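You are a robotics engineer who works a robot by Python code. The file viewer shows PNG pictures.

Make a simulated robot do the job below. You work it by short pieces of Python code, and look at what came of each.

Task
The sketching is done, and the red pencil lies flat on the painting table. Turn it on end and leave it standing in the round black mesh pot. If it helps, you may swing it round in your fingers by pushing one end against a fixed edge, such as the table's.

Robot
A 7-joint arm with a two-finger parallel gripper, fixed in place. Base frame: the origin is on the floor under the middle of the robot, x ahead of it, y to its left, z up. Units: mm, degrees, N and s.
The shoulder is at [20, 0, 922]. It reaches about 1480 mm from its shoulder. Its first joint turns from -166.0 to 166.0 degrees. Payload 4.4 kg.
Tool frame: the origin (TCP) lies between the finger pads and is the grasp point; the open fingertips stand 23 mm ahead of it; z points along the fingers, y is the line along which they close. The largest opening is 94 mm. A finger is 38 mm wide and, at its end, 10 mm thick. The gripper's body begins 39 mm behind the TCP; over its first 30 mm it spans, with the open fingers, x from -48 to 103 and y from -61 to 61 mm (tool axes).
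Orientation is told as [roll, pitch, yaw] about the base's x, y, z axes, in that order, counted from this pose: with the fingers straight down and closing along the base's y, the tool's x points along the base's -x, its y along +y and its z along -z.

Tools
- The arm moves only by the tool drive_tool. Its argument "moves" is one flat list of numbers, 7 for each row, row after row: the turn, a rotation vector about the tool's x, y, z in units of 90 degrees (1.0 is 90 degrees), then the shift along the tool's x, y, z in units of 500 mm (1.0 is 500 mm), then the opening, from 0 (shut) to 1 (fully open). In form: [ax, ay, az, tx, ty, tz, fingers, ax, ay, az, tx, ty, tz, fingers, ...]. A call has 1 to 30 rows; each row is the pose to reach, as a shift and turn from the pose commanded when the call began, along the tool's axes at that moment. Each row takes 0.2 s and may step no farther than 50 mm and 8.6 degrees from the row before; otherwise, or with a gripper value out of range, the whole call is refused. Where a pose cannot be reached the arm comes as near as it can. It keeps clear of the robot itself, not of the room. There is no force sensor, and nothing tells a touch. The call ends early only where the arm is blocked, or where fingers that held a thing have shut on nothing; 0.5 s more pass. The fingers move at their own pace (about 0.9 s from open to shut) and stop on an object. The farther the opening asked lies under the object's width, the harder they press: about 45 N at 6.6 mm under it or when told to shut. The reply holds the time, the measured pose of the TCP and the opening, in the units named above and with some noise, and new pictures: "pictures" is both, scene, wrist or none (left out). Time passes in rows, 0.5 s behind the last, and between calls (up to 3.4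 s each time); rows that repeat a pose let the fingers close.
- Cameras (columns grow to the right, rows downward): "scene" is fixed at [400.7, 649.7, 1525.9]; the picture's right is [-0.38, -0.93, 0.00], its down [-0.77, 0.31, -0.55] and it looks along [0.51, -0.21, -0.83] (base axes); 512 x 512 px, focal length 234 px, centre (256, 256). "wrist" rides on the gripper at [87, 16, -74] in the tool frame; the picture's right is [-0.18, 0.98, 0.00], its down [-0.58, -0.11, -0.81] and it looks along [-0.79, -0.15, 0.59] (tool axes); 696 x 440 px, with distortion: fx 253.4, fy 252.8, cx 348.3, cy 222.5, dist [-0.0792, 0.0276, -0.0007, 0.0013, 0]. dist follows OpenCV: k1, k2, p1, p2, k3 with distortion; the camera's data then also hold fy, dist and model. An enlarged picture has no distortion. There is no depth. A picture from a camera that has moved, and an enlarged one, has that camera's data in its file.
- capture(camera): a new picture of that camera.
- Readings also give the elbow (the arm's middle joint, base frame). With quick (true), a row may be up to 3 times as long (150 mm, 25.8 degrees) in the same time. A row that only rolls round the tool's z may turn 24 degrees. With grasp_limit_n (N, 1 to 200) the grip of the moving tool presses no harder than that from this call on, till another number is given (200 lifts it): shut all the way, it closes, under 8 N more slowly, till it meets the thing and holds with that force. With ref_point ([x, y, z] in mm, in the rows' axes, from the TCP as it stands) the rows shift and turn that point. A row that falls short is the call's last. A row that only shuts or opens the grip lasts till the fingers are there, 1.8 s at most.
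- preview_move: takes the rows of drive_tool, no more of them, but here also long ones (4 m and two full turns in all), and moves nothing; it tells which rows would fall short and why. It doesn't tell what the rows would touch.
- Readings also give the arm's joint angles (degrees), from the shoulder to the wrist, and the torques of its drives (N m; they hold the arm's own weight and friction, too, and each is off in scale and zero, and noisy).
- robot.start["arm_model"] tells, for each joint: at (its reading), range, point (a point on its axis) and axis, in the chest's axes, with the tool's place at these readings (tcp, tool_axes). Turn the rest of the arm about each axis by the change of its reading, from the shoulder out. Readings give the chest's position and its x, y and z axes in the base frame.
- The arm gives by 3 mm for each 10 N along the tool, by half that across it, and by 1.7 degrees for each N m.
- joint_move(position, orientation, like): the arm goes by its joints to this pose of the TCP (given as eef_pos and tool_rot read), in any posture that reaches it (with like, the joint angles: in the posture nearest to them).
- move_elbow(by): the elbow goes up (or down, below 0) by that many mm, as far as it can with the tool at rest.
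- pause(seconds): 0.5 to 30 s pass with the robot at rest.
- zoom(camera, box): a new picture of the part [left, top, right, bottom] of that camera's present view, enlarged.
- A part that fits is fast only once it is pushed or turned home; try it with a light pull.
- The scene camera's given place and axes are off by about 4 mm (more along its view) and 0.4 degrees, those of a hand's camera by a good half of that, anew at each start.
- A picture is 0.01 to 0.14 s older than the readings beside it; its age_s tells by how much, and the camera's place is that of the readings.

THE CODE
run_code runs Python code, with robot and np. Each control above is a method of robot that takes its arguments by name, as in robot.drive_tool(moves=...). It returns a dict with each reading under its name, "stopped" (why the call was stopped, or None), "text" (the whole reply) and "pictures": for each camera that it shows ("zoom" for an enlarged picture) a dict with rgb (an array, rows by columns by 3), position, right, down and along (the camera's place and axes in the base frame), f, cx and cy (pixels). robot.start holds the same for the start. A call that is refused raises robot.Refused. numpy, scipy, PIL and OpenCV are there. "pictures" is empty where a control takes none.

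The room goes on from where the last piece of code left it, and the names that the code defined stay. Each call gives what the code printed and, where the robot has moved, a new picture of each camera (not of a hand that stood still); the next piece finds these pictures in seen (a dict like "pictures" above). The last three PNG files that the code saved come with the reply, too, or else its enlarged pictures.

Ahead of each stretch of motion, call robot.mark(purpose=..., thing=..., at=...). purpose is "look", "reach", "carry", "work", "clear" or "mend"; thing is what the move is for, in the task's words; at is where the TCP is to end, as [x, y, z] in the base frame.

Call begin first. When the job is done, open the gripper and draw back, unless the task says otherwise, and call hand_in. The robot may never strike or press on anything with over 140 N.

Request:
begin()

```text
The code runs in /workdir/runs/start0.
time: 0.0
eef_pos: [769.0, 37.9, 1092.8]
tool_rot: [0.0, 0.0, 0.0]
finger_gap: 94.1
joint angles: [-2.9, 4.9, 15.7, 101.3, 0.0, 58.1, 2.9]
joint torques: [-0.85, -44.43, -40.44, -23.71, -0.33, 0.34, -0.31]
elbow: [213.3, 10.7, 1556.6]
chest position: [-1.5, -0.1, 922.1]
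chest axes: [[1.0, 0.0, 0.0], [0.0, 1.0, 0.0], [0.0, 0.0, 1.0]]
at 0 s; pictures: scene, wrist
```

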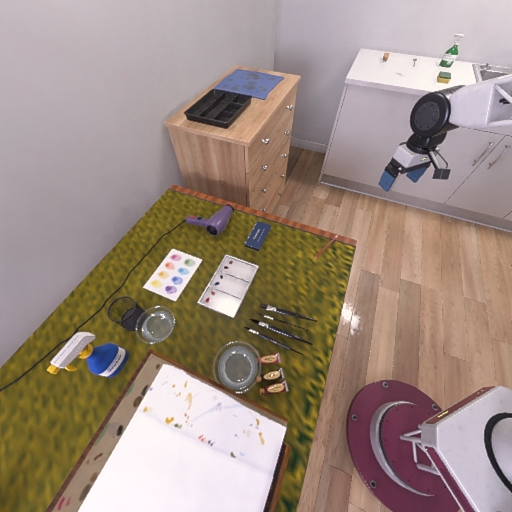

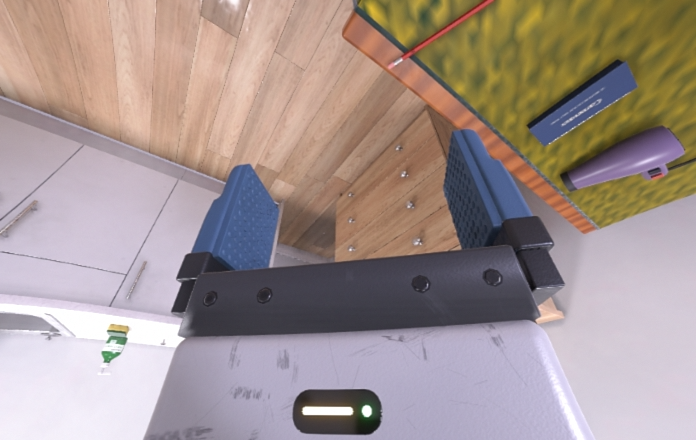

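```python
from PIL import Image
import cv2
print(robot.start.keys())
print(robot.start['arm_model'])
for k,v in robot.start['pictures'].items():
    print(k,{a:b for a,b in v.items() if a!='rgb'})
z1=robot.zoom(camera='scene',box=[290,210,370,290])
z2=robot.zoom(camera='scene',box=[95,280,180,365])
z3=robot.zoom(camera='scene',box=[0,150,362,512])
for i,z in enumerate([z1,z2,z3]):
    print({a:b for a,b in z['pictures']['zoom'].items() if a!='rgb'},z['pictures']['zoom']['rgb'].shape)
```

```text
dict_keys(['stopped', 'text', 'time', 'eef_pos', 'tool_rot', 'finger_gap', 'joint angles', 'joint torques', 'elbow', 'chest position', 'chest axes', 'pictures', 'arm_model'])
{'at': [-2.87, 4.9, 15.67, 101.32, 0.0, 58.11, 2.87], 'range': [[-164.0, 164.0], [-84.0, 118.0], [-26.0, 95.0], [2.0, 147.0], [-164.0, 164.0], [-115.0, 115.0], [-172.0, 172.0]], 'point': [[20.0, 0.0, -221.9], [20.0, 0.0, 0.0], [48.8, 1.4, 336.8], [213.2, 9.7, 636.0], [408.3, 19.5, 572.1], [768.2, 37.6, 348.0], [768.2, 37.5, 278.0]], 'axis': [[0.0, 0.0, -1.0], [-0.0501, 0.9987, 0.0], [-0.0501, 0.9987, 0.0], [-0.0501, 0.9987, 0.0], [0.848, 0.0426, -0.5282], [-0.0502, 0.9987, 0.0], [0.0, 0.0, -1.0]], 'slides': [False, False, False, False, False, False, False], 'tcp': [768.2, 37.5, 171.0], 'tool_axes': [[-1.0, -0.0001, 0.0], [-0.0001, 1.0, 0.0], [0.0, 0.0, -1.0]]}
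scene {'position': array([ 400.7,  649.7, 1525.9]), 'right': array([-0.3757, -0.9268,  0.    ]), 'down': array([-0.7716,  0.3128, -0.5539]), 'along': array([ 0.5133, -0.2081, -0.8326]), 'f': 233.9, 'cx': 256.0, 'cy': 256.0, 'age_s': 0.102}
wrist {'position': array([ 681.1,   54.1, 1167.5]), 'right': array([0.1825, 0.9832, 0.002 ]), 'down': array([ 0.5815, -0.1095,  0.8062]), 'along': array([ 0.7928, -0.146 , -0.5917]), 'f': 253.4, 'cx': 348.3, 'cy': 222.5, 'fy': 252.8, 'dist': array([-0.0792,  0.0276, -0.0007,  0.0013,  0.    ]), 'model': 'radial', 'age_s': 0.04}
{'position': array([ 400.7,  649.7, 1525.9]), 'right': array([-0.3757, -0.9268,  0.    ]), 'down': array([-0.7716,  0.3128, -0.5539]), 'along': array([ 0.5133, -0.2081, -0.8326]), 'f': 1496.8, 'cx': -217.6, 'cy': 294.4, 'age_s': 0.102} (512, 512, 3)
{'position': array([ 400.7,  649.7, 1525.9]), 'right': array([-0.3757, -0.9268,  0.    ]), 'down': array([-0.7716,  0.3128, -0.5539]), 'along': array([ 0.5133, -0.2081, -0.8326]), 'f': 1408.7, 'cx': 969.8, 'cy': -144.6, 'age_s': 0.102} (512, 512, 3)
{'position': array([ 400.7,  649.7, 1525.9]), 'right': array([-0.3757, -0.9268,  0.    ]), 'down': array([-0.7716,  0.3128, -0.5539]), 'along': array([ 0.5133, -0.2081, -0.8326]), 'f': 330.8, 'cx': 362.1, 'cy': 149.9, 'age_s': 0.102} (512, 512, 3)
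at 0 s; pictures: 002_zoom.png, 003_zoom.png, 004_zoom.png
```

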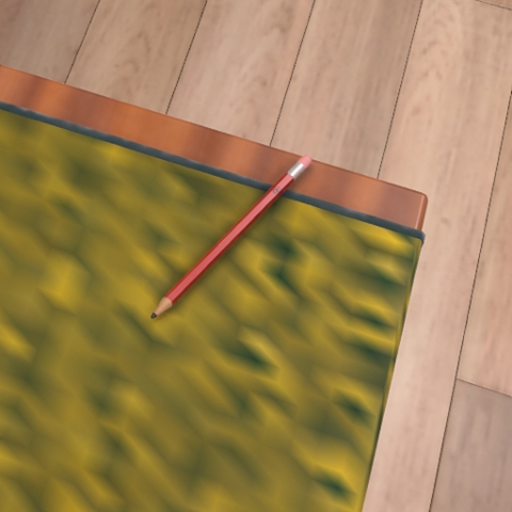

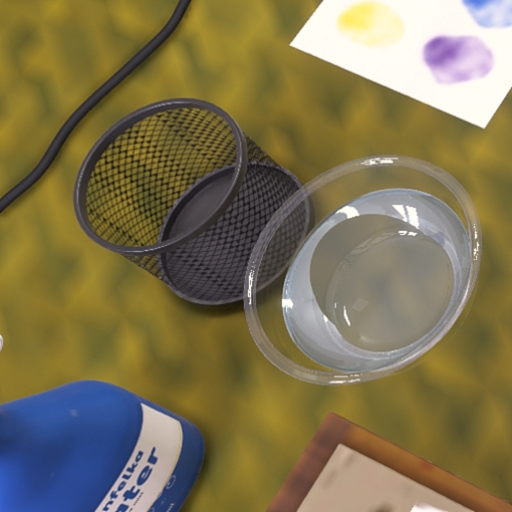

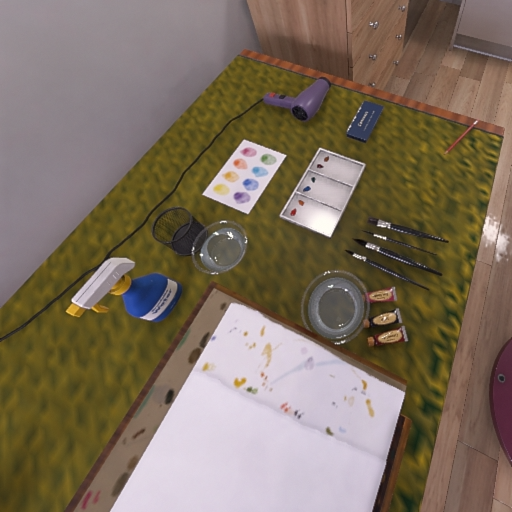

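```python
w1=robot.zoom(camera='wrist',box=[330,0,510,120])
w2=robot.zoom(camera='wrist',box=[500,40,696,240])
z4=robot.zoom(camera='scene',box=[165,170,285,290])
for z in [w1,w2,z4]:
    print({a:b for a,b in z['pictures']['zoom'].items() if a!='rgb'},z['pictures']['zoom']['rgb'].shape)
```

```text
{'position': array([ 681.1,   54.1, 1167.5]), 'right': array([0.1825, 0.9832, 0.002 ]), 'down': array([ 0.5815, -0.1095,  0.8062]), 'along': array([ 0.7928, -0.146 , -0.5917]), 'f': 850.4, 'cx': 94.6, 'cy': 789.6, 'age_s': 0.04} (441, 696, 3)
{'position': array([ 681.1,   54.1, 1167.5]), 'right': array([0.1825, 0.9832, 0.002 ]), 'down': array([ 0.5815, -0.1095,  0.8062]), 'along': array([ 0.7928, -0.146 , -0.5917]), 'f': 528.3, 'cx': -83.1, 'cy': 401.5, 'age_s': 0.04} (441, 696, 3)
{'position': array([ 400.7,  649.7, 1525.9]), 'right': array([-0.3757, -0.9268,  0.    ]), 'down': array([-0.7716,  0.3128, -0.5539]), 'along': array([ 0.5133, -0.2081, -0.8326]), 'f': 997.9, 'cx': 388.3, 'cy': 366.9, 'age_s': 0.102} (512, 512, 3)
at 0 s; pictures: 005_zoom.png, 006_zoom.png, 007_zoom.png
```

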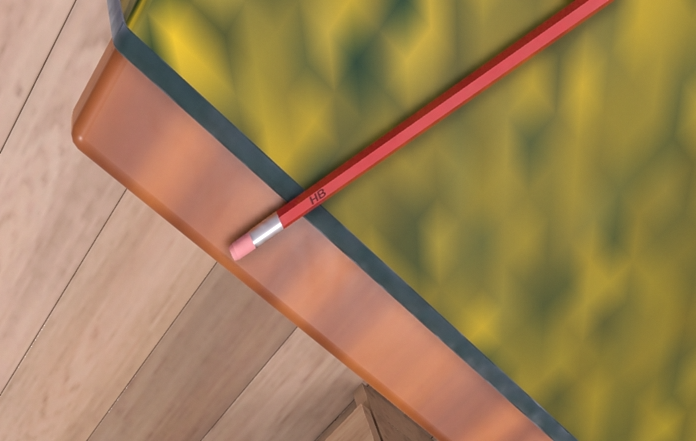

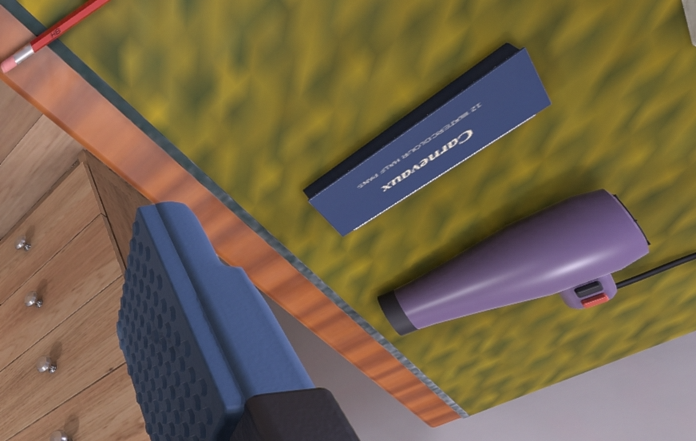

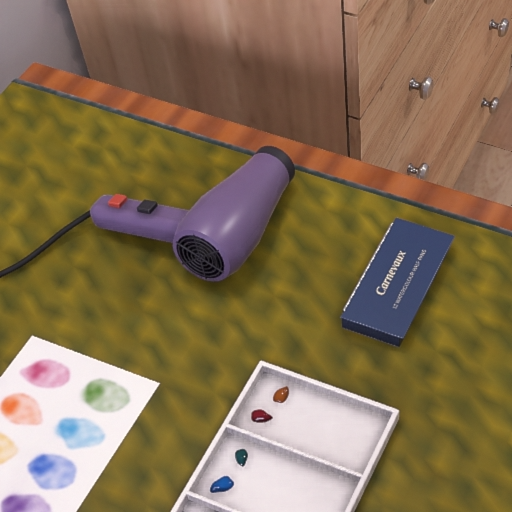

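```python
def cam(z): return z['pictures']['zoom']
def ray(c,u,v):
    if 'dist' in c and c.get('dist') is not None:
        K=np.array([[c['f'],0,c['cx']],[0,c['fy'],c['cy']],[0,0,1.]])
        x,y=cv2.undistortPoints(np.array([[[u,v]]],float),K,np.array(c['dist']))[0,0]
    else:
        x=(u-c['cx'])/c['f'];y=(v-c['cy'])/c['f']
    d=np.array(c['along'])+x*np.array(c['right'])+y*np.array(c['down'])
    return np.array(c['position']),d/np.linalg.norm(d)
def tri(*rs):
    A=np.zeros((3,3));b=np.zeros(3)
    for o,d in rs:
        M=np.eye(3)-np.outer(d,d);A+=M;b+=M@o
    p=np.linalg.solve(A,b)
    return p,[float(np.linalg.norm(np.cross(p-o,d))) for o,d in rs]
def onz(c,u,v,z):
    o,d=ray(c,u,v);return o+d*(z-o[2])/d[2]
def proj(c,p):
    q=np.array(p)-c['position'];x=q@c['right']/(q@c['along']);y=q@c['down']/(q@c['along'])
    if 'dist' in c:
        k1,k2,p1,p2,k3=c['dist'];r2=x*x+y*y;s=1+k1*r2+k2*r2*r2
        x,y=x*s+2*p1*x*y+p2*(r2+2*x*x),y*s+p1*(r2+2*y*y)+2*p2*x*y
        return np.array([c['cx']+c['f']*x,c['cy']+c['fy']*y]).T
    return np.array([c['cx']+c['f']*x,c['cy']+c['f']*y]).T
np.set_printoptions(precision=1,suppress=True)
print('eraser',tri(ray(cam(z1),309,158),ray(cam(w1),232,253)))
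print('ferrule-red',tri(ray(cam(z1),292,176),ray(cam(w1),280,219)))
print('table corner',tri(ray(cam(z1),426,194),ray(cam(w1),74,138)))
print('cloth corner',tri(ray(cam(z1),424,235),ray(cam(w1),115,44)))
print('far table corner',tri(ray(cam(z4),35,63),ray(cam(w2),432,427)))
print('far cloth corner',tri(ray(cam(z4),15,79),ray(cam(w2),466,417)))
print('box',tri(ray(cam(z4),395,219),ray(cam(w2),342,235)))
print('box',tri(ray(cam(z4),453,236),ray(cam(w2),309,199)))
print('box',tri(ray(cam(z4),341,318),ray(cam(w2),550,104)))
print('box',tri(ray(cam(z4),404,338),ray(cam(w2),525,48)))
```

```text
eraser (array([855.4,  85.4, 741.8]), [1.8402121114563958, 1.840212111456214])
ferrule-red (array([844.5, 106.6, 744.9]), [1.6203610833724162, 1.6203610833722306])
table corner (array([804.2,  23. , 731.5]), [0.4913021266004365, 0.49130212660041106])
cloth corner (array([776.5,  45. , 732.2]), [0.9223332951995642, 0.9223332951995526])
far table corner (array([1450.6,  678.4,  739.3]), [3.4928907086310117, 3.4928907086312004])
far cloth corner (array([1424.9,  705.6,  743.2]), [2.8306520801614696, 2.830652080161741])
box (array([1044. ,  382.3,  758.2]), [2.906432472147575, 2.906432472147556])
box (array([998.6, 337.2, 759.3]), [2.07496784245924, 2.0749678424592966])
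box (array([944.6, 478.9, 760.7]), [2.744496790413392, 2.744496790413412])
box (array([898.8, 432.8, 762.4]), [2.3008879064778442, 2.3008879064779166])
at 0 s; pictures: none, as the robot has not moved
```

```python
S=robot.start['pictures']['scene']
zt=739
for z in [740,744]:
    e=onz(cam(z1),309,158,z);t=onz(cam(z1),152,318,z);print(e,t,np.linalg.norm(e-t),np.degrees(np.arctan2(*(t-e)[1::-1])))
    a=onz(cam(w1),232,253,z);b=onz(cam(w1),593,0,z);print(a,b,np.degrees(np.arctan2(*(b-a)[1::-1])))
from scipy.optimize import least_squares
rim=[(79,200),(90,160),(118,127),(150,108),(185,102),(215,110),(238,133),(244,160),(236,190),(215,218),(185,239),(150,250),(120,249),(93,235)]
base=[(160,250),(165,275),(185,298),(215,305),(243,300),(311,215),(301,183),(280,167),(255,162),(215,171),(185,193),(168,218)]
def fitc(c,pts,z):
    P=np.array([onz(c,u,v,z)[:2] for u,v in pts])
    r=least_squares(lambda x:np.linalg.norm(P-x[:2],axis=1)-x[2],[*P.mean(0),40]);return r.x,np.abs(r.fun).max()
print('base',fitc(cam(z2),base,zt+3))
for h in [80,90,95,100,105,110,120]: print(h,fitc(cam(z2),rim,zt+h))
grim=[(247,295),(258,245),(290,203),(335,171),(385,158),(435,172),(468,203),(480,245),(465,300),(430,345),(385,375),(335,383),(290,370),(258,337)]
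for h in [80,90,100,110,120]: print('glass',h,fitc(cam(z2),grim,zt+h))
big=robot.zoom(camera='scene',box=[0,150,362,512]);c=cam(big)
xs=np.arange(1600,0,-2.);ys=np.arange(1600,-200,-2.)
X,Y=np.meshgrid(xs,ys,indexing='ij');P=np.stack([X,Y,np.full_like(X,zt)],-1).reshape(-1,3)
uv=proj(c,P).reshape(*X.shape,2).astype(np.float32)
im=cv2.remap(c['rgb'],uv[...,0],uv[...,1],cv2.INTER_LINEAR)
for x in range(0,1600,200):
    cv2.line(im,(0,(1600-x)//2),(899,(1600-x)//2),(255,255,255),1);cv2.putText(im,f'x{x}',(0,(1600-x)//2-3),0,.5,(255,0,0),1)
for y in range(0,1600,200):
    cv2.line(im,((1600-y)//2,0),((1600-y)//2,799),(255,255,255),1);cv2.putText(im,f'y{y}',((1600-y)//2,12),0,.5,(255,0,0),1)
Image.fromarray(im).save('map.png')
```

```text
[854.3  84.3 740. ] [782.2 246.1 740. ] 177.18842941838122 114.0314830211153
[858.1  85.9 740. ] [796.  223.9 740. ] 114.22688504919957
[852.   87.2 744. ] [780.2 248.2 744. ] 176.28659239372973 114.03148302111526
[856.4  85.6 744. ] [794.9 222.3 744. ] 114.22688504919957
base (array([803.2, 936.3,  41.4]), np.float64(0.6765173057870726))
80 (array([809.4, 940.5,  41.1]), np.float64(1.0727534899485889))
90 (array([803.6, 936.4,  40.5]), np.float64(1.057578026864796))
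95 (array([800.7, 934.3,  40.2]), np.float64(1.049990295408378))
100 (array([797.8, 932.3,  39.9]), np.float64(1.042402563826677))
105 (array([794.9, 930.2,  39.6]), np.float64(1.0348148322008726))
110 (array([792. , 928.2,  39.3]), np.float64(1.0272271007209923))
120 (array([786.3, 924. ,  38.7]), np.float64(1.0120516376266693))
glass 80 (array([720.6, 849.9,  56.8]), np.float64(1.16072159175161))
glass 90 (array([716.1, 847. ,  56. ]), np.float64(1.1443017078712003))
glass 100 (array([711.6, 844.2,  55.2]), np.float64(1.1278818242954571))
glass 110 (array([707.1, 841.4,  54.4]), np.float64(1.1114619406057002))
glass 120 (array([702.5, 838.5,  53.6]), np.float64(1.0950420567234787))
at 0 s; pictures: map.png
```

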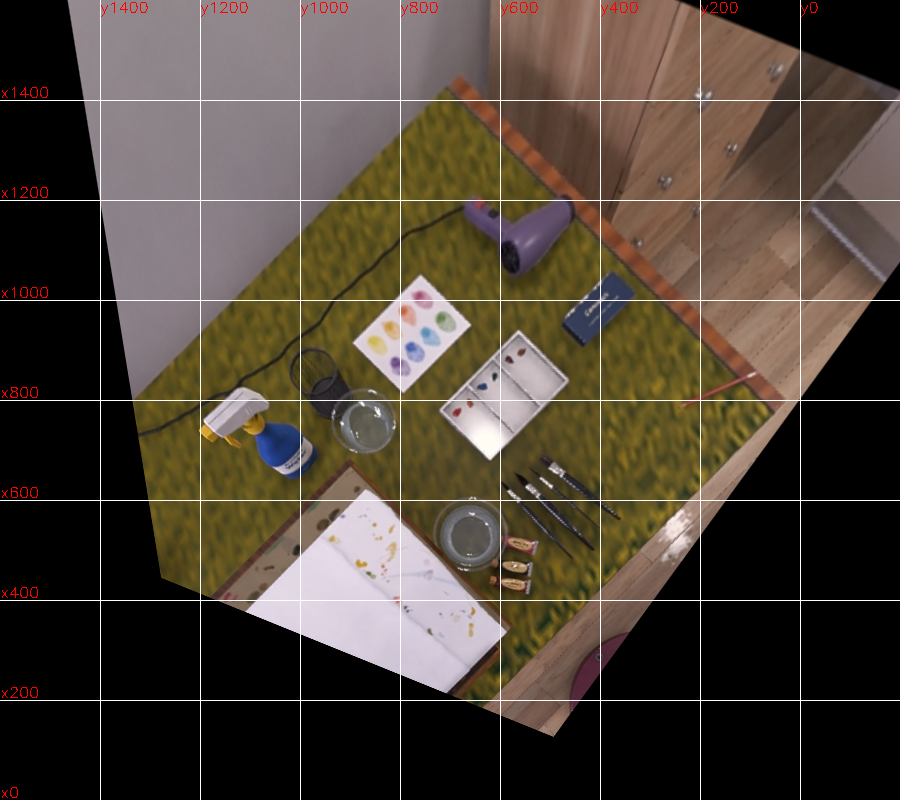

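```python
f1=robot.zoom(camera='scene',box=[370,120,460,210])
f2=robot.zoom(camera='wrist',box=[160,100,570,330])
f3=robot.zoom(camera='scene',box=[35,260,195,420])
for z in [f1,f2,f3]:
    print({a:b for a,b in z['pictures']['zoom'].items() if a in('f','cx','cy')},z['pictures']['zoom']['rgb'].shape)
```

```text
{'f': 1330.5, 'cx': -648.5, 'cy': 773.7} (512, 512, 3)
{'f': 408.6, 'cx': 319.8, 'cy': 232.6} (441, 696, 3)
{'f': 748.4, 'cx': 707.2, 'cy': -12.8} (512, 512, 3)
at 0 s; pictures: 009_zoom.png, 010_zoom.png, 011_zoom.png
```

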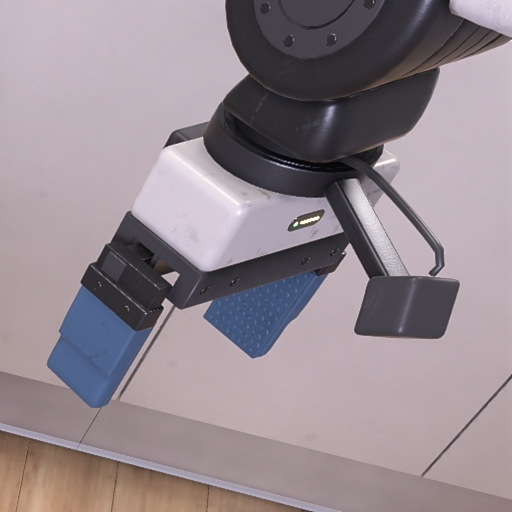

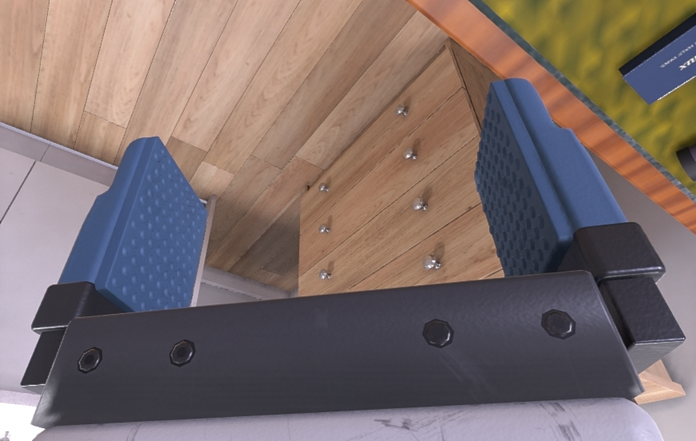

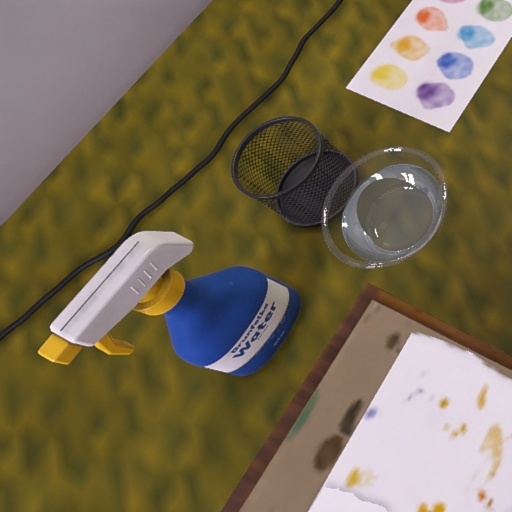

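```python
from scipy.spatial.transform import Rotation as Rot, Slerp
R0=np.diag([-1.,1,-1])
def Rof(rpy): return Rot.from_euler('xyz',rpy,degrees=True).as_matrix()@R0
def rpyof(R): return Rot.from_matrix(R@R0).as_euler('xyz',degrees=True)
cmd={'p':np.array([768.4,37.7,1093.0]),'R':Rof([0,0,0]),'g':1.0}
def rows_of(poses):
    out=[]
    for p,R,g in poses:
        rv=Rot.from_matrix(cmd['R'].T@R).as_rotvec(degrees=True)/90
        t=cmd['R'].T@(np.array(p)-cmd['p'])/500
        out+= [*map(float,rv),*map(float,t),float(g)]
    return out
def sample(fn,vmax=42,wmax=7.8,nmin=2):
    # fn(s)->(p,R,g); ease in and out, fewest rows that keep the step limits
    for n in range(nmin,31):
        t=np.arange(n+1)/n; a=0.25
        s=np.where(t<a,t*t/(2*a),np.where(t>1-a,1-a-(1-t)**2/(2*a),t-a/2))/(1-a)
        P=[fn(x) for x in s]
        dv=max(np.linalg.norm(P[i+1][0]-P[i][0]) for i in range(n))
        dw=max(np.degrees(Rot.from_matrix(P[i][1].T@P[i+1][1]).magnitude()) for i in range(n))
        if dv<=vmax and dw<=wmax: return P[1:]
    raise ValueError((dv,dw))
def line(p,R,g):
    p0,Ra,g0=cmd['p'].copy(),cmd['R'].copy(),cmd['g'];rv=Rot.from_matrix(Ra.T@R).as_rotvec()
    return lambda s:(p0+(np.array(p)-p0)*s,Ra@Rot.from_rotvec(rv*s).as_matrix(),g0+(g-g0)*s)
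def go(poses,**k):
    r=robot.drive_tool(moves=rows_of(poses),**k)
    cmd['p'],cmd['R'],cmd['g']=np.array(poses[-1][0],float),poses[-1][1],poses[-1][2]
    print(r['text']);print('cmd',cmd['p'],rpyof(cmd['R']),'rows',len(poses));return r
E=np.array([855.,85.5,743]);az=114.1;u=np.array([np.cos(np.radians(az)),np.sin(np.radians(az)),0])
G=E+140*u;Rg=Rof([0,0,az-180])
pot=np.array([803,936,742.])
for a in [114,100,90]:
    Rp=Rof([0,70,a-180]);print(Rp.round(2).tolist())
    Pp=pot+Rp@np.array([140,0,-20])
    print(Pp)
    print(robot.preview_move(moves=rows_of([([*G[:2],830],Rg,.4),([*G[:2],763],Rg,.4),([*G[:2],860],Rg,0),(Pp+[0,0,130],Rp,0),(Pp,Rp,0)]))['text'])
```

```text
[[-0.14, 0.91, -0.38], [0.31, 0.41, 0.86], [0.94, 0.0, -0.34]]
[791.2 962.6 880.4]
every row is in reach
[[-0.06, 0.98, -0.16], [0.34, 0.17, 0.93], [0.94, 0.0, -0.34]]
[797.9 964.6 880.4]
every row is in reach
[[-0.0, 1.0, -0.0], [0.34, 0.0, 0.94], [0.94, 0.0, -0.34]]
[803.  965.1 880.4]
every row is in reach
at 0 s; pictures: scene, wrist
```

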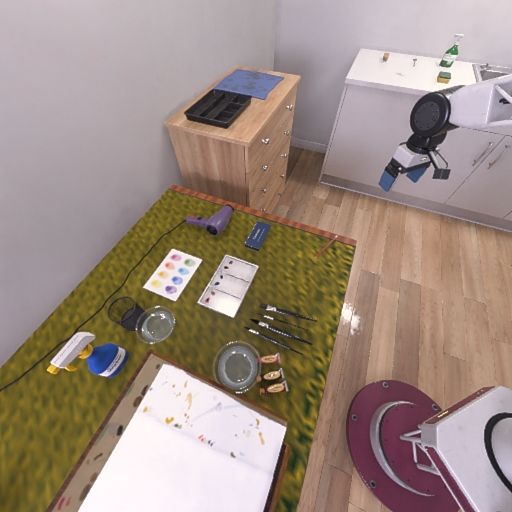

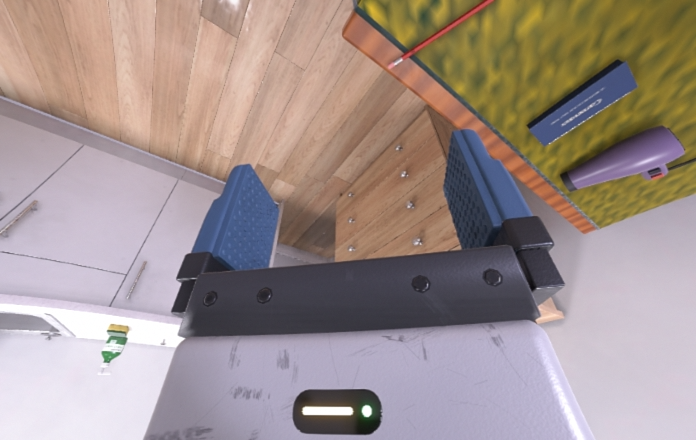

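```python
robot.mark(purpose='reach',thing='red pencil',at=[float(G[0]),float(G[1]),763.])
pre=np.array([G[0],G[1],820.])
p0=cmd['p'].copy();ln=line(pre,Rg,0.36);c1=pre+[0,0,110]
def fn(s):
    _,R,g=ln(s);return ((1-s)**2*p0+2*s*(1-s)*c1+s*s*pre,R,g)
r1=go(sample(fn),pictures='both')
w3=robot.zoom(camera='wrist',box=[160,0,500,215])
print({a:b for a,b in cam(w3).items() if a!='rgb'})
```

```text
time: 3.3
eef_pos: [798.1, 213.9, 820.6]
tool_rot: [-0.1, -0.1, -65.6]
finger_gap: 34.0
joint angles: [-15.4, 18.9, 24.7, 97.6, -0.2, 38.8, 81.2]
joint torques: [0.08, -56.14, -45.44, -18.15, -0.42, 0.28, -0.3]
elbow: [385.3, 101.1, 1454.1]
joints allow a turn about the tool's z of: [90.0, -250.0]
chest position: [-1.5, -0.1, 922.1]
chest axes: [[1.0, 0.0, 0.0], [0.0, 1.0, 0.0], [0.0, 0.0, 1.0]]
cmd [797.8 213.3 820. ] [  0.    0.  -65.9] rows 14
{'position': array([777.1, 299. , 894. ]), 'right': array([ 1. ,  0.2, -0. ]), 'down': array([ 0.1, -0.6,  0.8]), 'along': array([ 0.2, -0.8, -0.6]), 'f': 488.0, 'cx': 386.9, 'cy': 455.0, 'age_s': 0.032}
at 3 s; pictures: scene, wrist, 017_zoom.png
```

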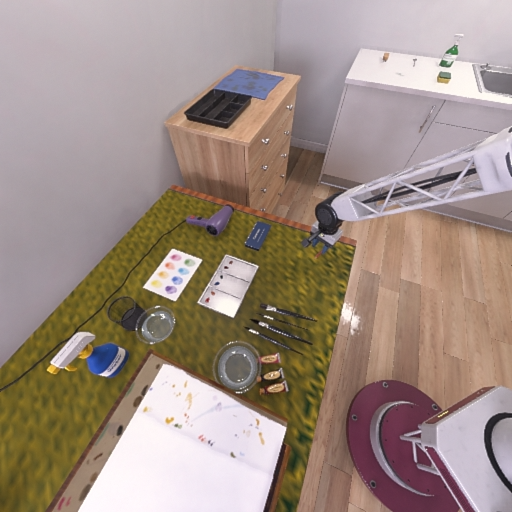

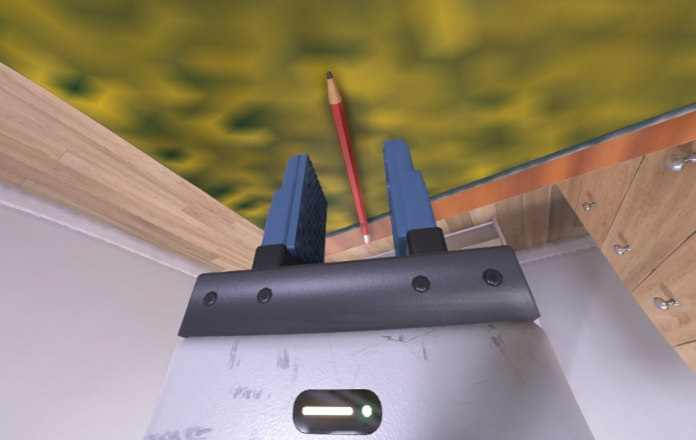

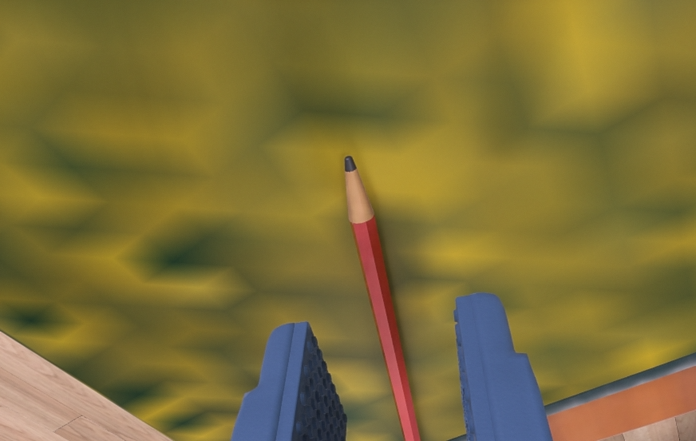

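```python
w4=robot.zoom(camera='wrist',box=[310,195,426,268])
w5=robot.zoom(camera='wrist',box=[276,55,392,128])
z5=robot.zoom(camera='scene',box=[285,200,370,285])
```

```text
at 3 s; pictures: 019_zoom.png, 020_zoom.png, 021_zoom.png
```

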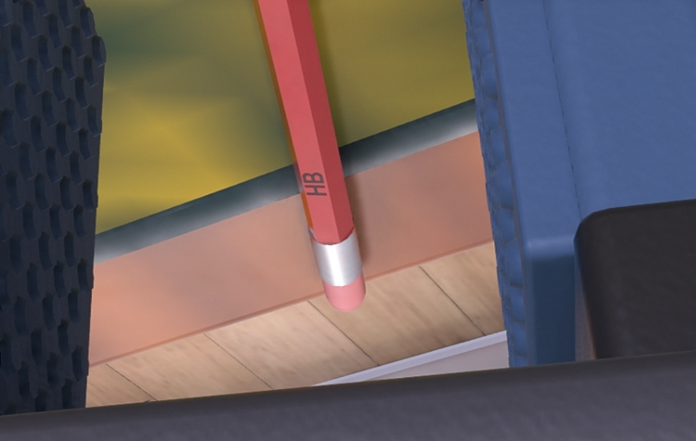

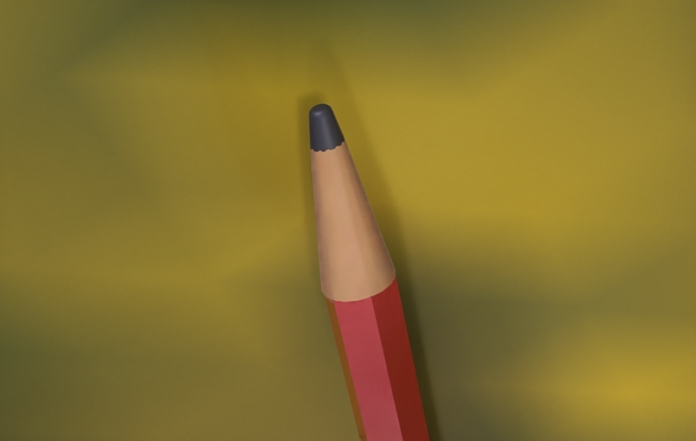

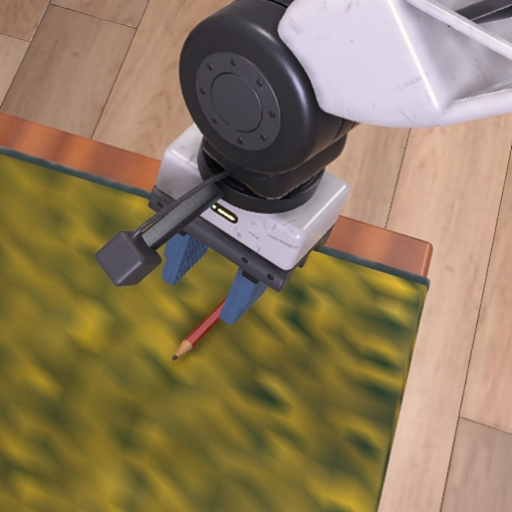

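```python
print('ferrule-red',tri(ray(cam(w1),280,219),ray(cam(w4),333,234)))
print('ferrule-eraser',tri(ray(cam(w1),252,239),ray(cam(w4),342,276)))
print('eraser',tri(ray(cam(w1),232,253),ray(cam(w4),347,301)))
print('ferrule-red s',tri(ray(cam(z1),292,176),ray(cam(w4),333,234)))
print('tip',tri(ray(cam(z1),152,318),ray(cam(w5),319,104)))
for z in [738,741,744,747]:
    t=onz(cam(w5),319,104,z);e=onz(cam(w4),347,301,z);print(z,t,e,np.linalg.norm(t-e),np.degrees(np.arctan2(*(t-e)[1::-1])),'dia',np.linalg.norm(onz(cam(w5),324,297,z)-onz(cam(w5),397,279,z)),onz(cam(w5),360,287,z))
# finger corners as predicted in the pictures
Pm=np.array(r1['eef_pos']);Rm=Rof(r1['tool_rot'])
for nm,z in [('a',w3),('b',z5)]:
    im=cv2.resize(cam(z)['rgb'],None,fx=2,fy=2,interpolation=cv2.INTER_CUBIC)
    for sy in(-1,1):
        for y in (17,27):
            pts=np.array([proj(cam(z),Pm+Rm@np.array([x,sy*y,zz]))*2 for x,zz in [(19,0),(19,23),(-19,23),(-19,0)]])
            cv2.polylines(im,[pts.round().astype(np.int32)],False,(255,255,0),1)
    Image.fromarray(im).save(nm+'.png')
```

```text
ferrule-red (array([841.2, 105.4, 758.6]), [0.34009538753673113, 0.3400953875367545])
ferrule-eraser (array([846.6,  93.4, 758.6]), [0.18922183384477012, 0.18922183384455402])
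eraser (array([850.5,  84.6, 757.9]), [0.09153565963850586, 0.09153565963817946])
ferrule-red s (array([833.7, 120.9, 767.5]), [3.3369097549742963, 3.3369097549742004])
tip (array([781.8, 240.8, 740.7]), [5.184184053392117, 5.184184053392066])
738 [780.9 234.2 738. ] [861.2  53.3 738. ] 197.93221429527858 113.93203202995932 dia 8.466363782017329 [788.6 216.7 738. ]
741 [780.8 235.4 741. ] [859.6  58.  741. ] 194.1258255588309 113.9320320299593 dia 8.303549093901527 [788.4 218.3 741. ]
744 [780.7 236.7 744. ] [857.9  62.7 744. ] 190.31943682238327 113.9320320299593 dia 8.140734405785798 [788.2 219.9 744. ]
747 [780.7 237.9 747. ] [856.3  67.4 747. ] 186.5130480859356 113.93203202995932 dia 7.977919717670083 [787.9 221.5 747. ]
at 3 s; pictures: a.png, b.png
```

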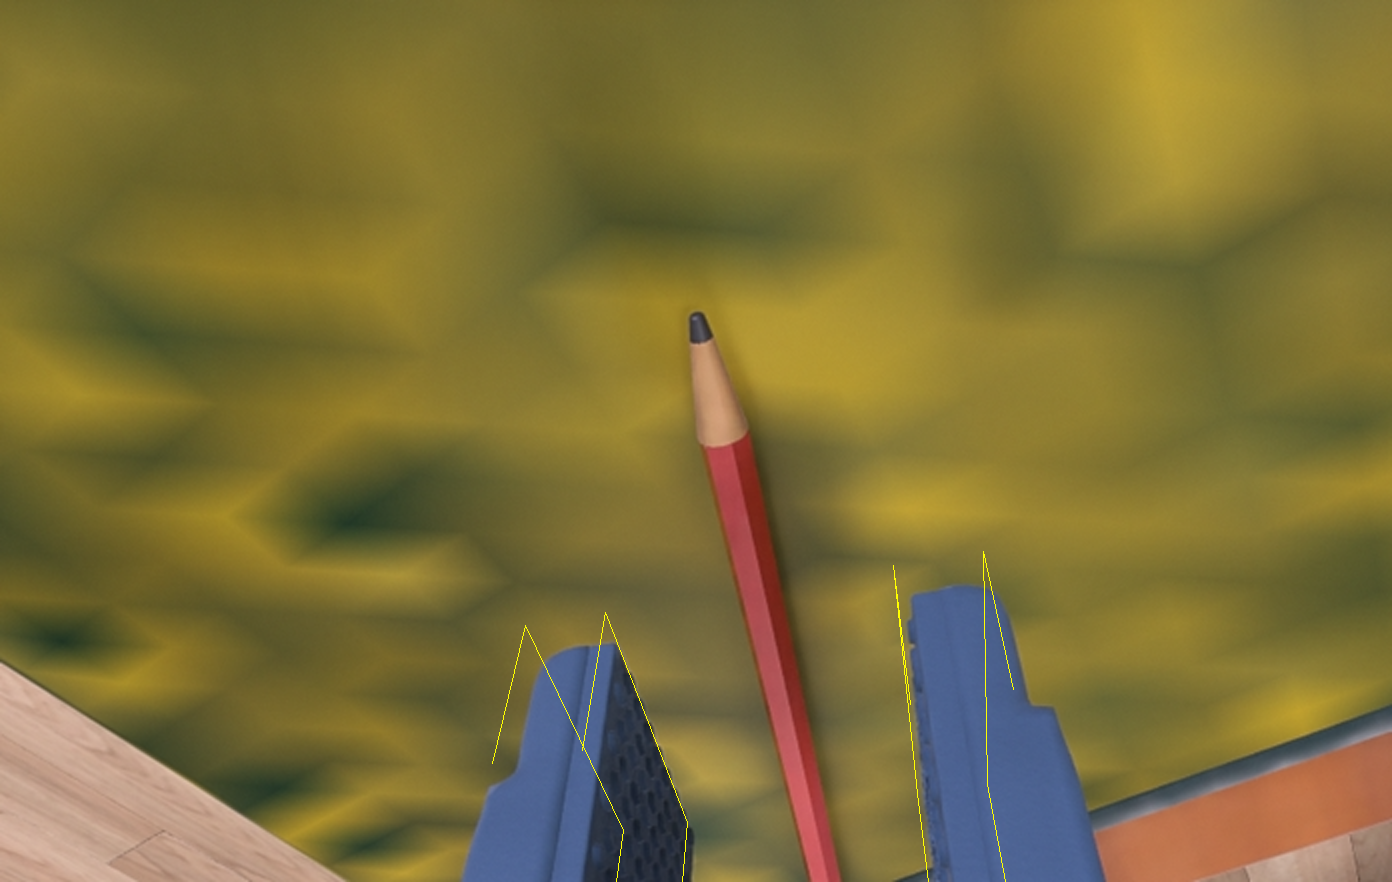

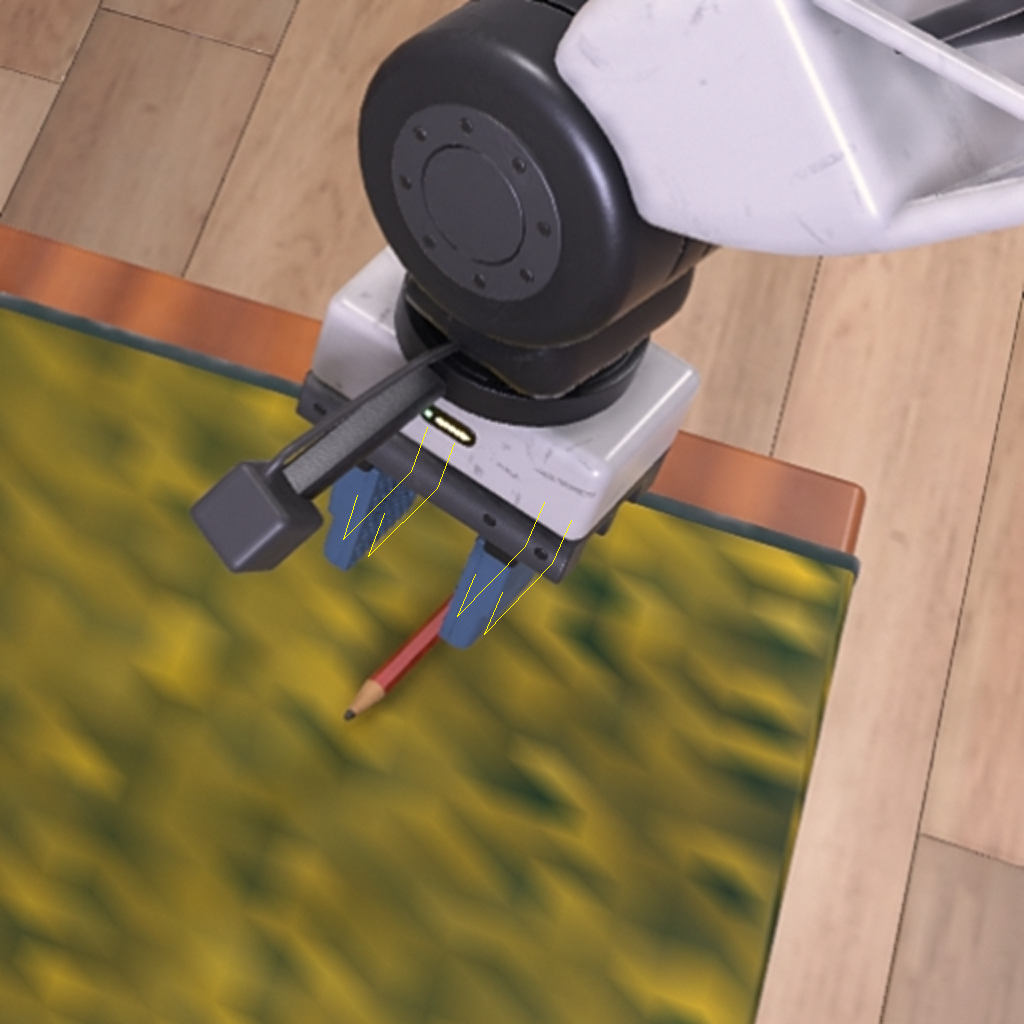

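```python
z6=robot.zoom(camera='scene',box=[215,85,345,215])
w6=robot.zoom(camera='wrist',box=[400,100,696,330])
def crop(c,box,k):
    im=c['rgb'][box[1]:box[3],box[0]:box[2]]
    im=cv2.resize(im,None,fx=k,fy=k,interpolation=cv2.INTER_CUBIC)
    return np.clip((im/255.)**0.6*255,0,255).astype(np.uint8)
a=crop(cam(f1),(180,190,350,310),5);b=crop(cam(z5),(130,180,300,300),5)
Image.fromarray(np.vstack([a,b])).save('a.png')
Image.fromarray(cam(z6)['rgb']).resize((1024,1024),Image.BICUBIC).save('b.png')
Image.fromarray(cam(w6)['rgb']).save('c.png')
```

```text
at 3 s; pictures: a.png, b.png, c.png
```

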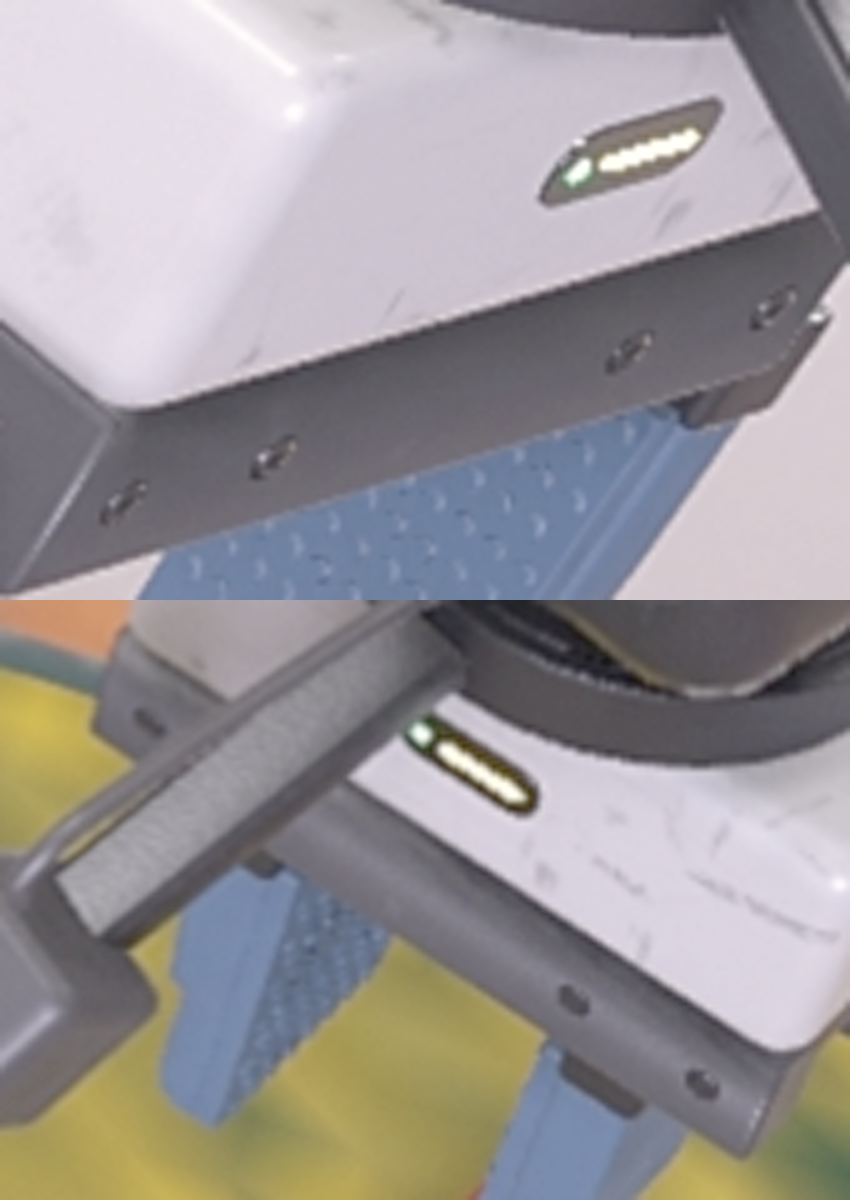

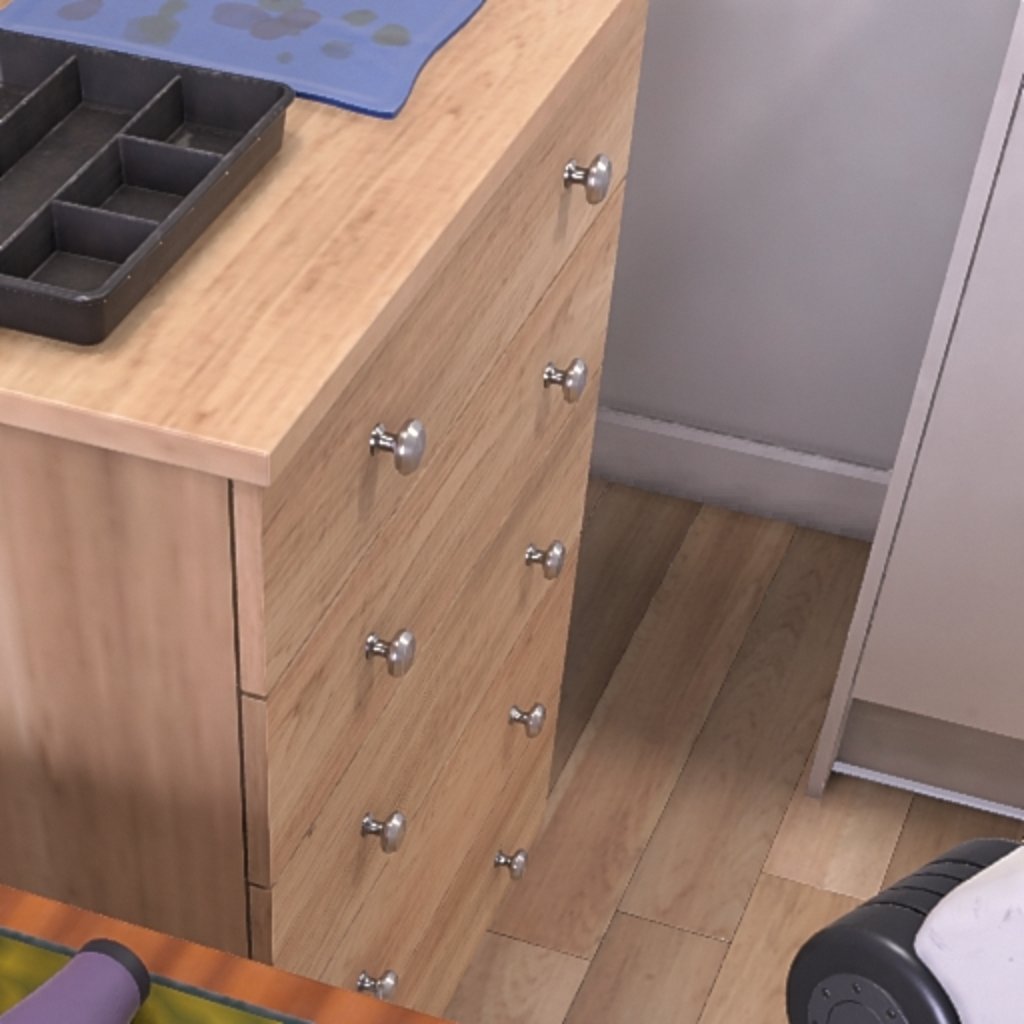

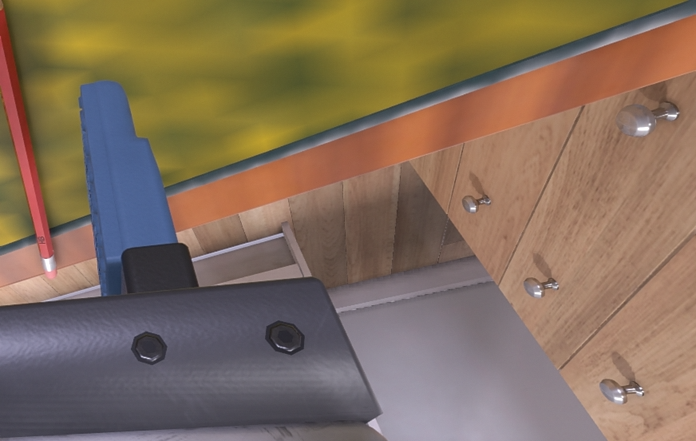

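```python
poses=[(np.array(robot.start['eef_pos']),Rof(robot.start['tool_rot'])),(Pm,Rm)]
for i,z in [(0,w1),(1,w4),(1,w3),(1,w6)]:
    c=cam(z);P_,R_=poses[i];print(R_.T@(c['position']-P_),(R_.T@np.array([c['right'],c['down'],c['along']]).T).round(4).tolist(),z.get('eef_pos'),z.get('tool_rot'))
obs=[] # name, kind(s/w), pose index, cam, u, v, sigma px
def add(z,k,i,d,sc=1,off=(0,0),sg=1.0):
    for n,(a,b) in d.items(): obs.append((n,k,i,cam(z),a/sc+off[0],b/sc+off[1],sg))
add(z6,'s',0,dict(N2=(402,652),N3=(393,832),N4=(387,985),F3=(554,559),F4=(535,719),F5=(518,863)),2)
add(f2,'w',0,dict(N4=(410,155),N3=(419,205),N2=(430,263),F5=(323,188),F4=(323,229),F3=(324,276)))
add(w6,'w',1,dict(F5=(470,204),F4=(533,288),F3=(613,391),N3=(635,120)))
add(z1,'s',0,dict(fr=(292,176),fe=(301.5,166),tip=(152,318),tc=(426,194),cc=(424,235),cone=(168,302)),sg=1.5)
add(w1,'w',0,dict(fr=(280,219),fe=(252,239),tc=(74,138),cc=(115,44)),sg=1.5)
add(w4,'w',1,dict(fr=(333,234),fe=(342,276)),sg=3)
add(w5,'w',1,dict(tip=(319,104),cone=(360,287)),sg=2)
add(z4,'s',0,dict(ftc=(35,63),fcc=(15,79),b1=(395,219),b2=(453,236),b3=(341,318),b4=(404,338)),sg=1.5)
add(w2,'w',0,dict(ftc=(432,427),fcc=(466,417),b1=(342,235),b2=(309,199),b3=(550,104),b4=(525,48)),sg=1.5)
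add(f2,'w',0,{'_s1':(89,359),'_s2':(182,353),'_s3':(438,333),'_s4':(558,323)})
add(f1,'s',0,{'_s4':(123,503),'_s3':(273,458),'_s2':(629,351),'_s1':(774,308)},5,(180,190))
add(z5,'s',1,{'_s4':(150,120),'_s2':(574,400),'_s1':(702,483)},5,(130,180))
def M(c): return np.array([c['right'],c['down'],c['along']]).T
def fixed(c,k,i,x):
    if k=='s':
        p=c['position']+M(c)@x[0:3];R=M(c)@Rot.from_rotvec(x[3:6],degrees=True).as_matrix()
    else:
        p=c['position']+M(c)@x[6:9];R=M(c)@Rot.from_rotvec(x[9:12],degrees=True).as_matrix()
        if i is not None:
            p=p+x[16+6*i:19+6*i];R=Rot.from_rotvec(x[19+6*i:22+6*i],degrees=True).as_matrix()@R
    d=dict(c);d.update(position=p,right=R[:,0],down=R[:,1],along=R[:,2]);return d
def BA():
    names=sorted({o[0] for o in obs if o[0][0]!='_'});n0=16+6*len(poses)
    x0=np.zeros(n0+3*len(names));x0[12:16]=[25,-48,48,28]
    for j,n in enumerate(names): x0[n0+3*j:n0+3*j+3]=tri(*[ray(o[3],o[4],o[5]) for o in obs if o[0]==n])[0]
    def pt(x,n,i=0):
        if n[0]=='_':
            y={'1':-x[14],'2':-x[15],'3':x[15],'4':x[14]}[n[2]];return poses[i][0]+poses[i][1]@np.array([x[12],y,x[13]])
        j=names.index(n);return x[n0+3*j:n0+3*j+3]
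    def res(x):
        r=[]
        for n,k,i,c,a,b,sg in obs:
            if n[0]=='_' and k=='w': sg=2
            r+=list((proj(fixed(c,k,i,x),pt(x,n,i))-[a,b])/sg)
        r+=list(x[0:3]/[4,4,8])+list(x[3:6]/.4)+list(x[6:9]/[2.4,2.4,4])+list(x[9:12]/.25)
        for i in range(len(poses)): r+=list(x[16+6*i:19+6*i]/.4)+list(x[19+6*i:22+6*i]/.08)
        r+=[(pt(x,n)[2]-pt(x,'fr')[2])/.3 for n in('tip','fe','cone')]+[(pt(x,n)[2]-pt(x,'b1')[2])/.3 for n in('b2','b3','b4')]+[(pt(x,'tc')[2]-pt(x,'ftc')[2])/2,(pt(x,'cc')[2]-pt(x,'fcc')[2])/2]
        return np.array(r)
    s=least_squares(res,x0,loss='soft_l1');x=s.x;sd=np.sqrt(np.diag(np.linalg.inv(s.jac.T@s.jac)))
    print('cost',s.cost);print(x[:n0].round(2).tolist());print(sd[:16].round(2).tolist())
    for j,n in enumerate(names): print(n,pt(x,n),sd[n0+3*j:n0+3*j+3])
    r=res(x);print([(o[0],o[1],o[2],r[2*j:2*j+2].round(1).tolist()) for j,o in enumerate(obs) if np.abs(r[2*j:2*j+2]).max()>1.2])
    return x,{n:pt(x,n) for n in names}
X,PT=BA()
```

```text
[ 87.9  16.2 -74.7] [[-0.1825, -0.5815, -0.7928], [0.9832, -0.1095, -0.146], [-0.002, -0.8062, 0.5917]] None None
[ 86.   15.9 -73.6] [[-0.1849, -0.5821, -0.7918], [0.9828, -0.1095, -0.1491], [0.0001, -0.8057, 0.5923]] None None
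[ 86.   15.9 -73.6] [[-0.1849, -0.5821, -0.7918], [0.9828, -0.1095, -0.1491], [0.0001, -0.8057, 0.5923]] None None
[ 86.   15.9 -73.6] [[-0.1849, -0.5821, -0.7918], [0.9828, -0.1095, -0.1491], [0.0001, -0.8057, 0.5923]] None None
cost 236.54125156583837
[-3.96, 0.05, 1.12, 0.43, 0.78, -0.17, -2.02, -0.21, -1.36, -0.09, 0.07, -0.33, 25.49, -49.95, 39.59, 21.75, -0.13, -0.11, -0.05, 0.06, -0.06, 0.0, 0.1, -0.06, 0.05, 0.01, 0.19, 0.02]
[3.54, 2.98, 3.69, 0.18, 0.23, 0.19, 0.52, 2.11, 2.17, 0.17, 0.19, 0.23, 1.21, 2.7, 0.33, 0.25]
F3 [1445.8    2.3  747.3] [8.  3.7 5.6]
F4 [1397.8   21.8  650.3] [10.   4.4  7.5]
F5 [1484.3    7.6  441.8] [21.   8.6 17.9]
N2 [1447.   150.7  708. ] [6.7 2.9 5.5]
N3 [1470.3  145.6  515.7] [34.4  7.9 22.3]
N4 [1441.5  150.3  382.2] [8.8 3.6 9.4]
b1 [1036.3  373.9  769.5] [2.3 1.7 3.3]
b2 [992.2 329.8 769.5] [2.1 1.5 3.3]
b3 [939.5 469.7 769.5] [1.9 1.9 3.3]
b4 [894.8 424.9 769.6] [1.7 1.7 3.3]
cc [772.2  42.9 752.2] [1.3 1.5 3.9]
cone [784.5 227.1 757.7] [0.8 1.2 2.9]
fcc [1410.   692.8  753.2] [5.9 3.4 4.1]
fe [845.8  91.  757.7] [1.  1.4 2.9]
fr [840.4 103.  757.7] [1.  1.3 2.9]
ftc [1433.5  665.3  751.3] [5.9 3.3 4. ]
tc [798.5  21.8 751.7] [1.4 1.6 3.7]
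tip [777.6 242.4 757.7] [0.8 1.2 2.9]
[('N3', 's', 0, [-4.1, 4.0]), ('F3', 's', 0, [20.1, -0.3]), ('F4', 's', 0, [23.9, -0.5]), ('F5', 's', 0, [1.5, -2.6]), ('N3', 'w', 0, [-3.9, -4.1]), ('F5', 'w', 0, [34.8, 1.0]), ('F4', 'w', 0, [42.5, 4.5]), ('F3', 'w', 0, [37.2, 8.7]), ('F5', 'w', 1, [-0.4, -37.4]), ('F4', 'w', 1, [-0.1, -1.3]), ('N3', 'w', 1, [0.3, 4.0]), ('fr', 's', 0, [-2.3, 1.3]), ('fe', 's', 0, [-1.4, 0.4]), ('cc', 's', 0, [-0.3, -1.3]), ('_s2', 'w', 0, [-0.3, -1.2])]
at 3 s; pictures: none, as the robot has not moved
```

```python
sk=dict(N1=(410,446),N2=(402,652),N3=(393,832),N4=(387,985),F1=(599,178),F2=(575,380),F3=(554,559),F4=(535,719),F5=(518,863))
obs=[o for o in obs if o[0][0] not in 'NF']
used=set()
for z,i,L in [(f2,0,[(401,111),(410,155),(419,205),(430,263),(323,188),(323,229),(324,276)]),(w6,1,[(470,204),(533,288),(613,391),(635,120)])]:
    for q in L:
        c=sorted([(round(tri(ray(cam(z),*q),ray(cam(z6),a/2,b/2))[1][0],1),n,tri(ray(cam(z),*q),ray(cam(z6),a/2,b/2))[0].round().tolist()) for n,(a,b) in sk.items()])
        print(i,q,c[:3])
```

```text
0 (401, 111) [(53.2, 'N4', [1420.0, 150.0, 316.0]), (70.9, 'F5', [1223.0, 131.0, 592.0]), (104.4, 'N3', [1314.0, 158.0, 525.0])]
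0 (410, 155) [(5.6, 'N4', [1471.0, 156.0, 346.0]), (28.7, 'F5', [1286.0, 129.0, 585.0]), (54.9, 'N3', [1431.0, 150.0, 474.0])]
0 (419, 205) [(6.6, 'N3', [1471.0, 155.0, 520.0]), (20.4, 'F5', [1298.0, 138.0, 643.0]), (26.7, 'F4', [1296.0, 127.0, 704.0])]
0 (430, 263) [(5.8, 'N2', [1467.0, 155.0, 689.0]), (23.7, 'F3', [1305.0, 127.0, 820.0]), (24.0, 'F4', [1288.0, 139.0, 777.0])]
0 (323, 188) [(7.2, 'F5', [1767.0, -133.0, 148.0]), (23.3, 'N3', [2261.0, -217.0, -270.0]), (60.7, 'F4', [1656.0, -102.0, 343.0])]
0 (323, 229) [(6.8, 'F4', [1764.0, -133.0, 337.0]), (33.9, 'N2', [2262.0, -221.0, 10.0]), (63.7, 'F3', [1684.0, -112.0, 486.0])]
0 (324, 276) [(8.7, 'F3', [1751.0, -128.0, 526.0]), (40.5, 'N1', [2279.0, -224.0, 270.0]), (63.3, 'F2', [1722.0, -124.0, 626.0])]
1 (470, 204) [(6.2, 'F4', [1754.0, -134.0, 339.0]), (30.4, 'F5', [1338.0, 78.0, 573.0]), (44.3, 'F3', [2448.0, -490.0, -29.0])]
1 (533, 288) [(6.3, 'F3', [1746.0, -131.0, 520.0]), (26.9, 'F4', [1390.0, 51.0, 655.0]), (31.2, 'F2', [2338.0, -434.0, 305.0])]
1 (613, 391) [(5.2, 'F2', [1743.0, -129.0, 687.0]), (23.2, 'F3', [1435.0, 29.0, 751.0]), (24.8, 'F1', [2225.0, -375.0, 593.0])]
1 (635, 120) [(5.4, 'N3', [1471.0, 150.0, 514.0]), (20.5, 'F5', [1243.0, 180.0, 655.0]), (39.2, 'N4', [1210.0, 239.0, 644.0])]
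at 3 s; pictures: none, as the robot has not moved
```

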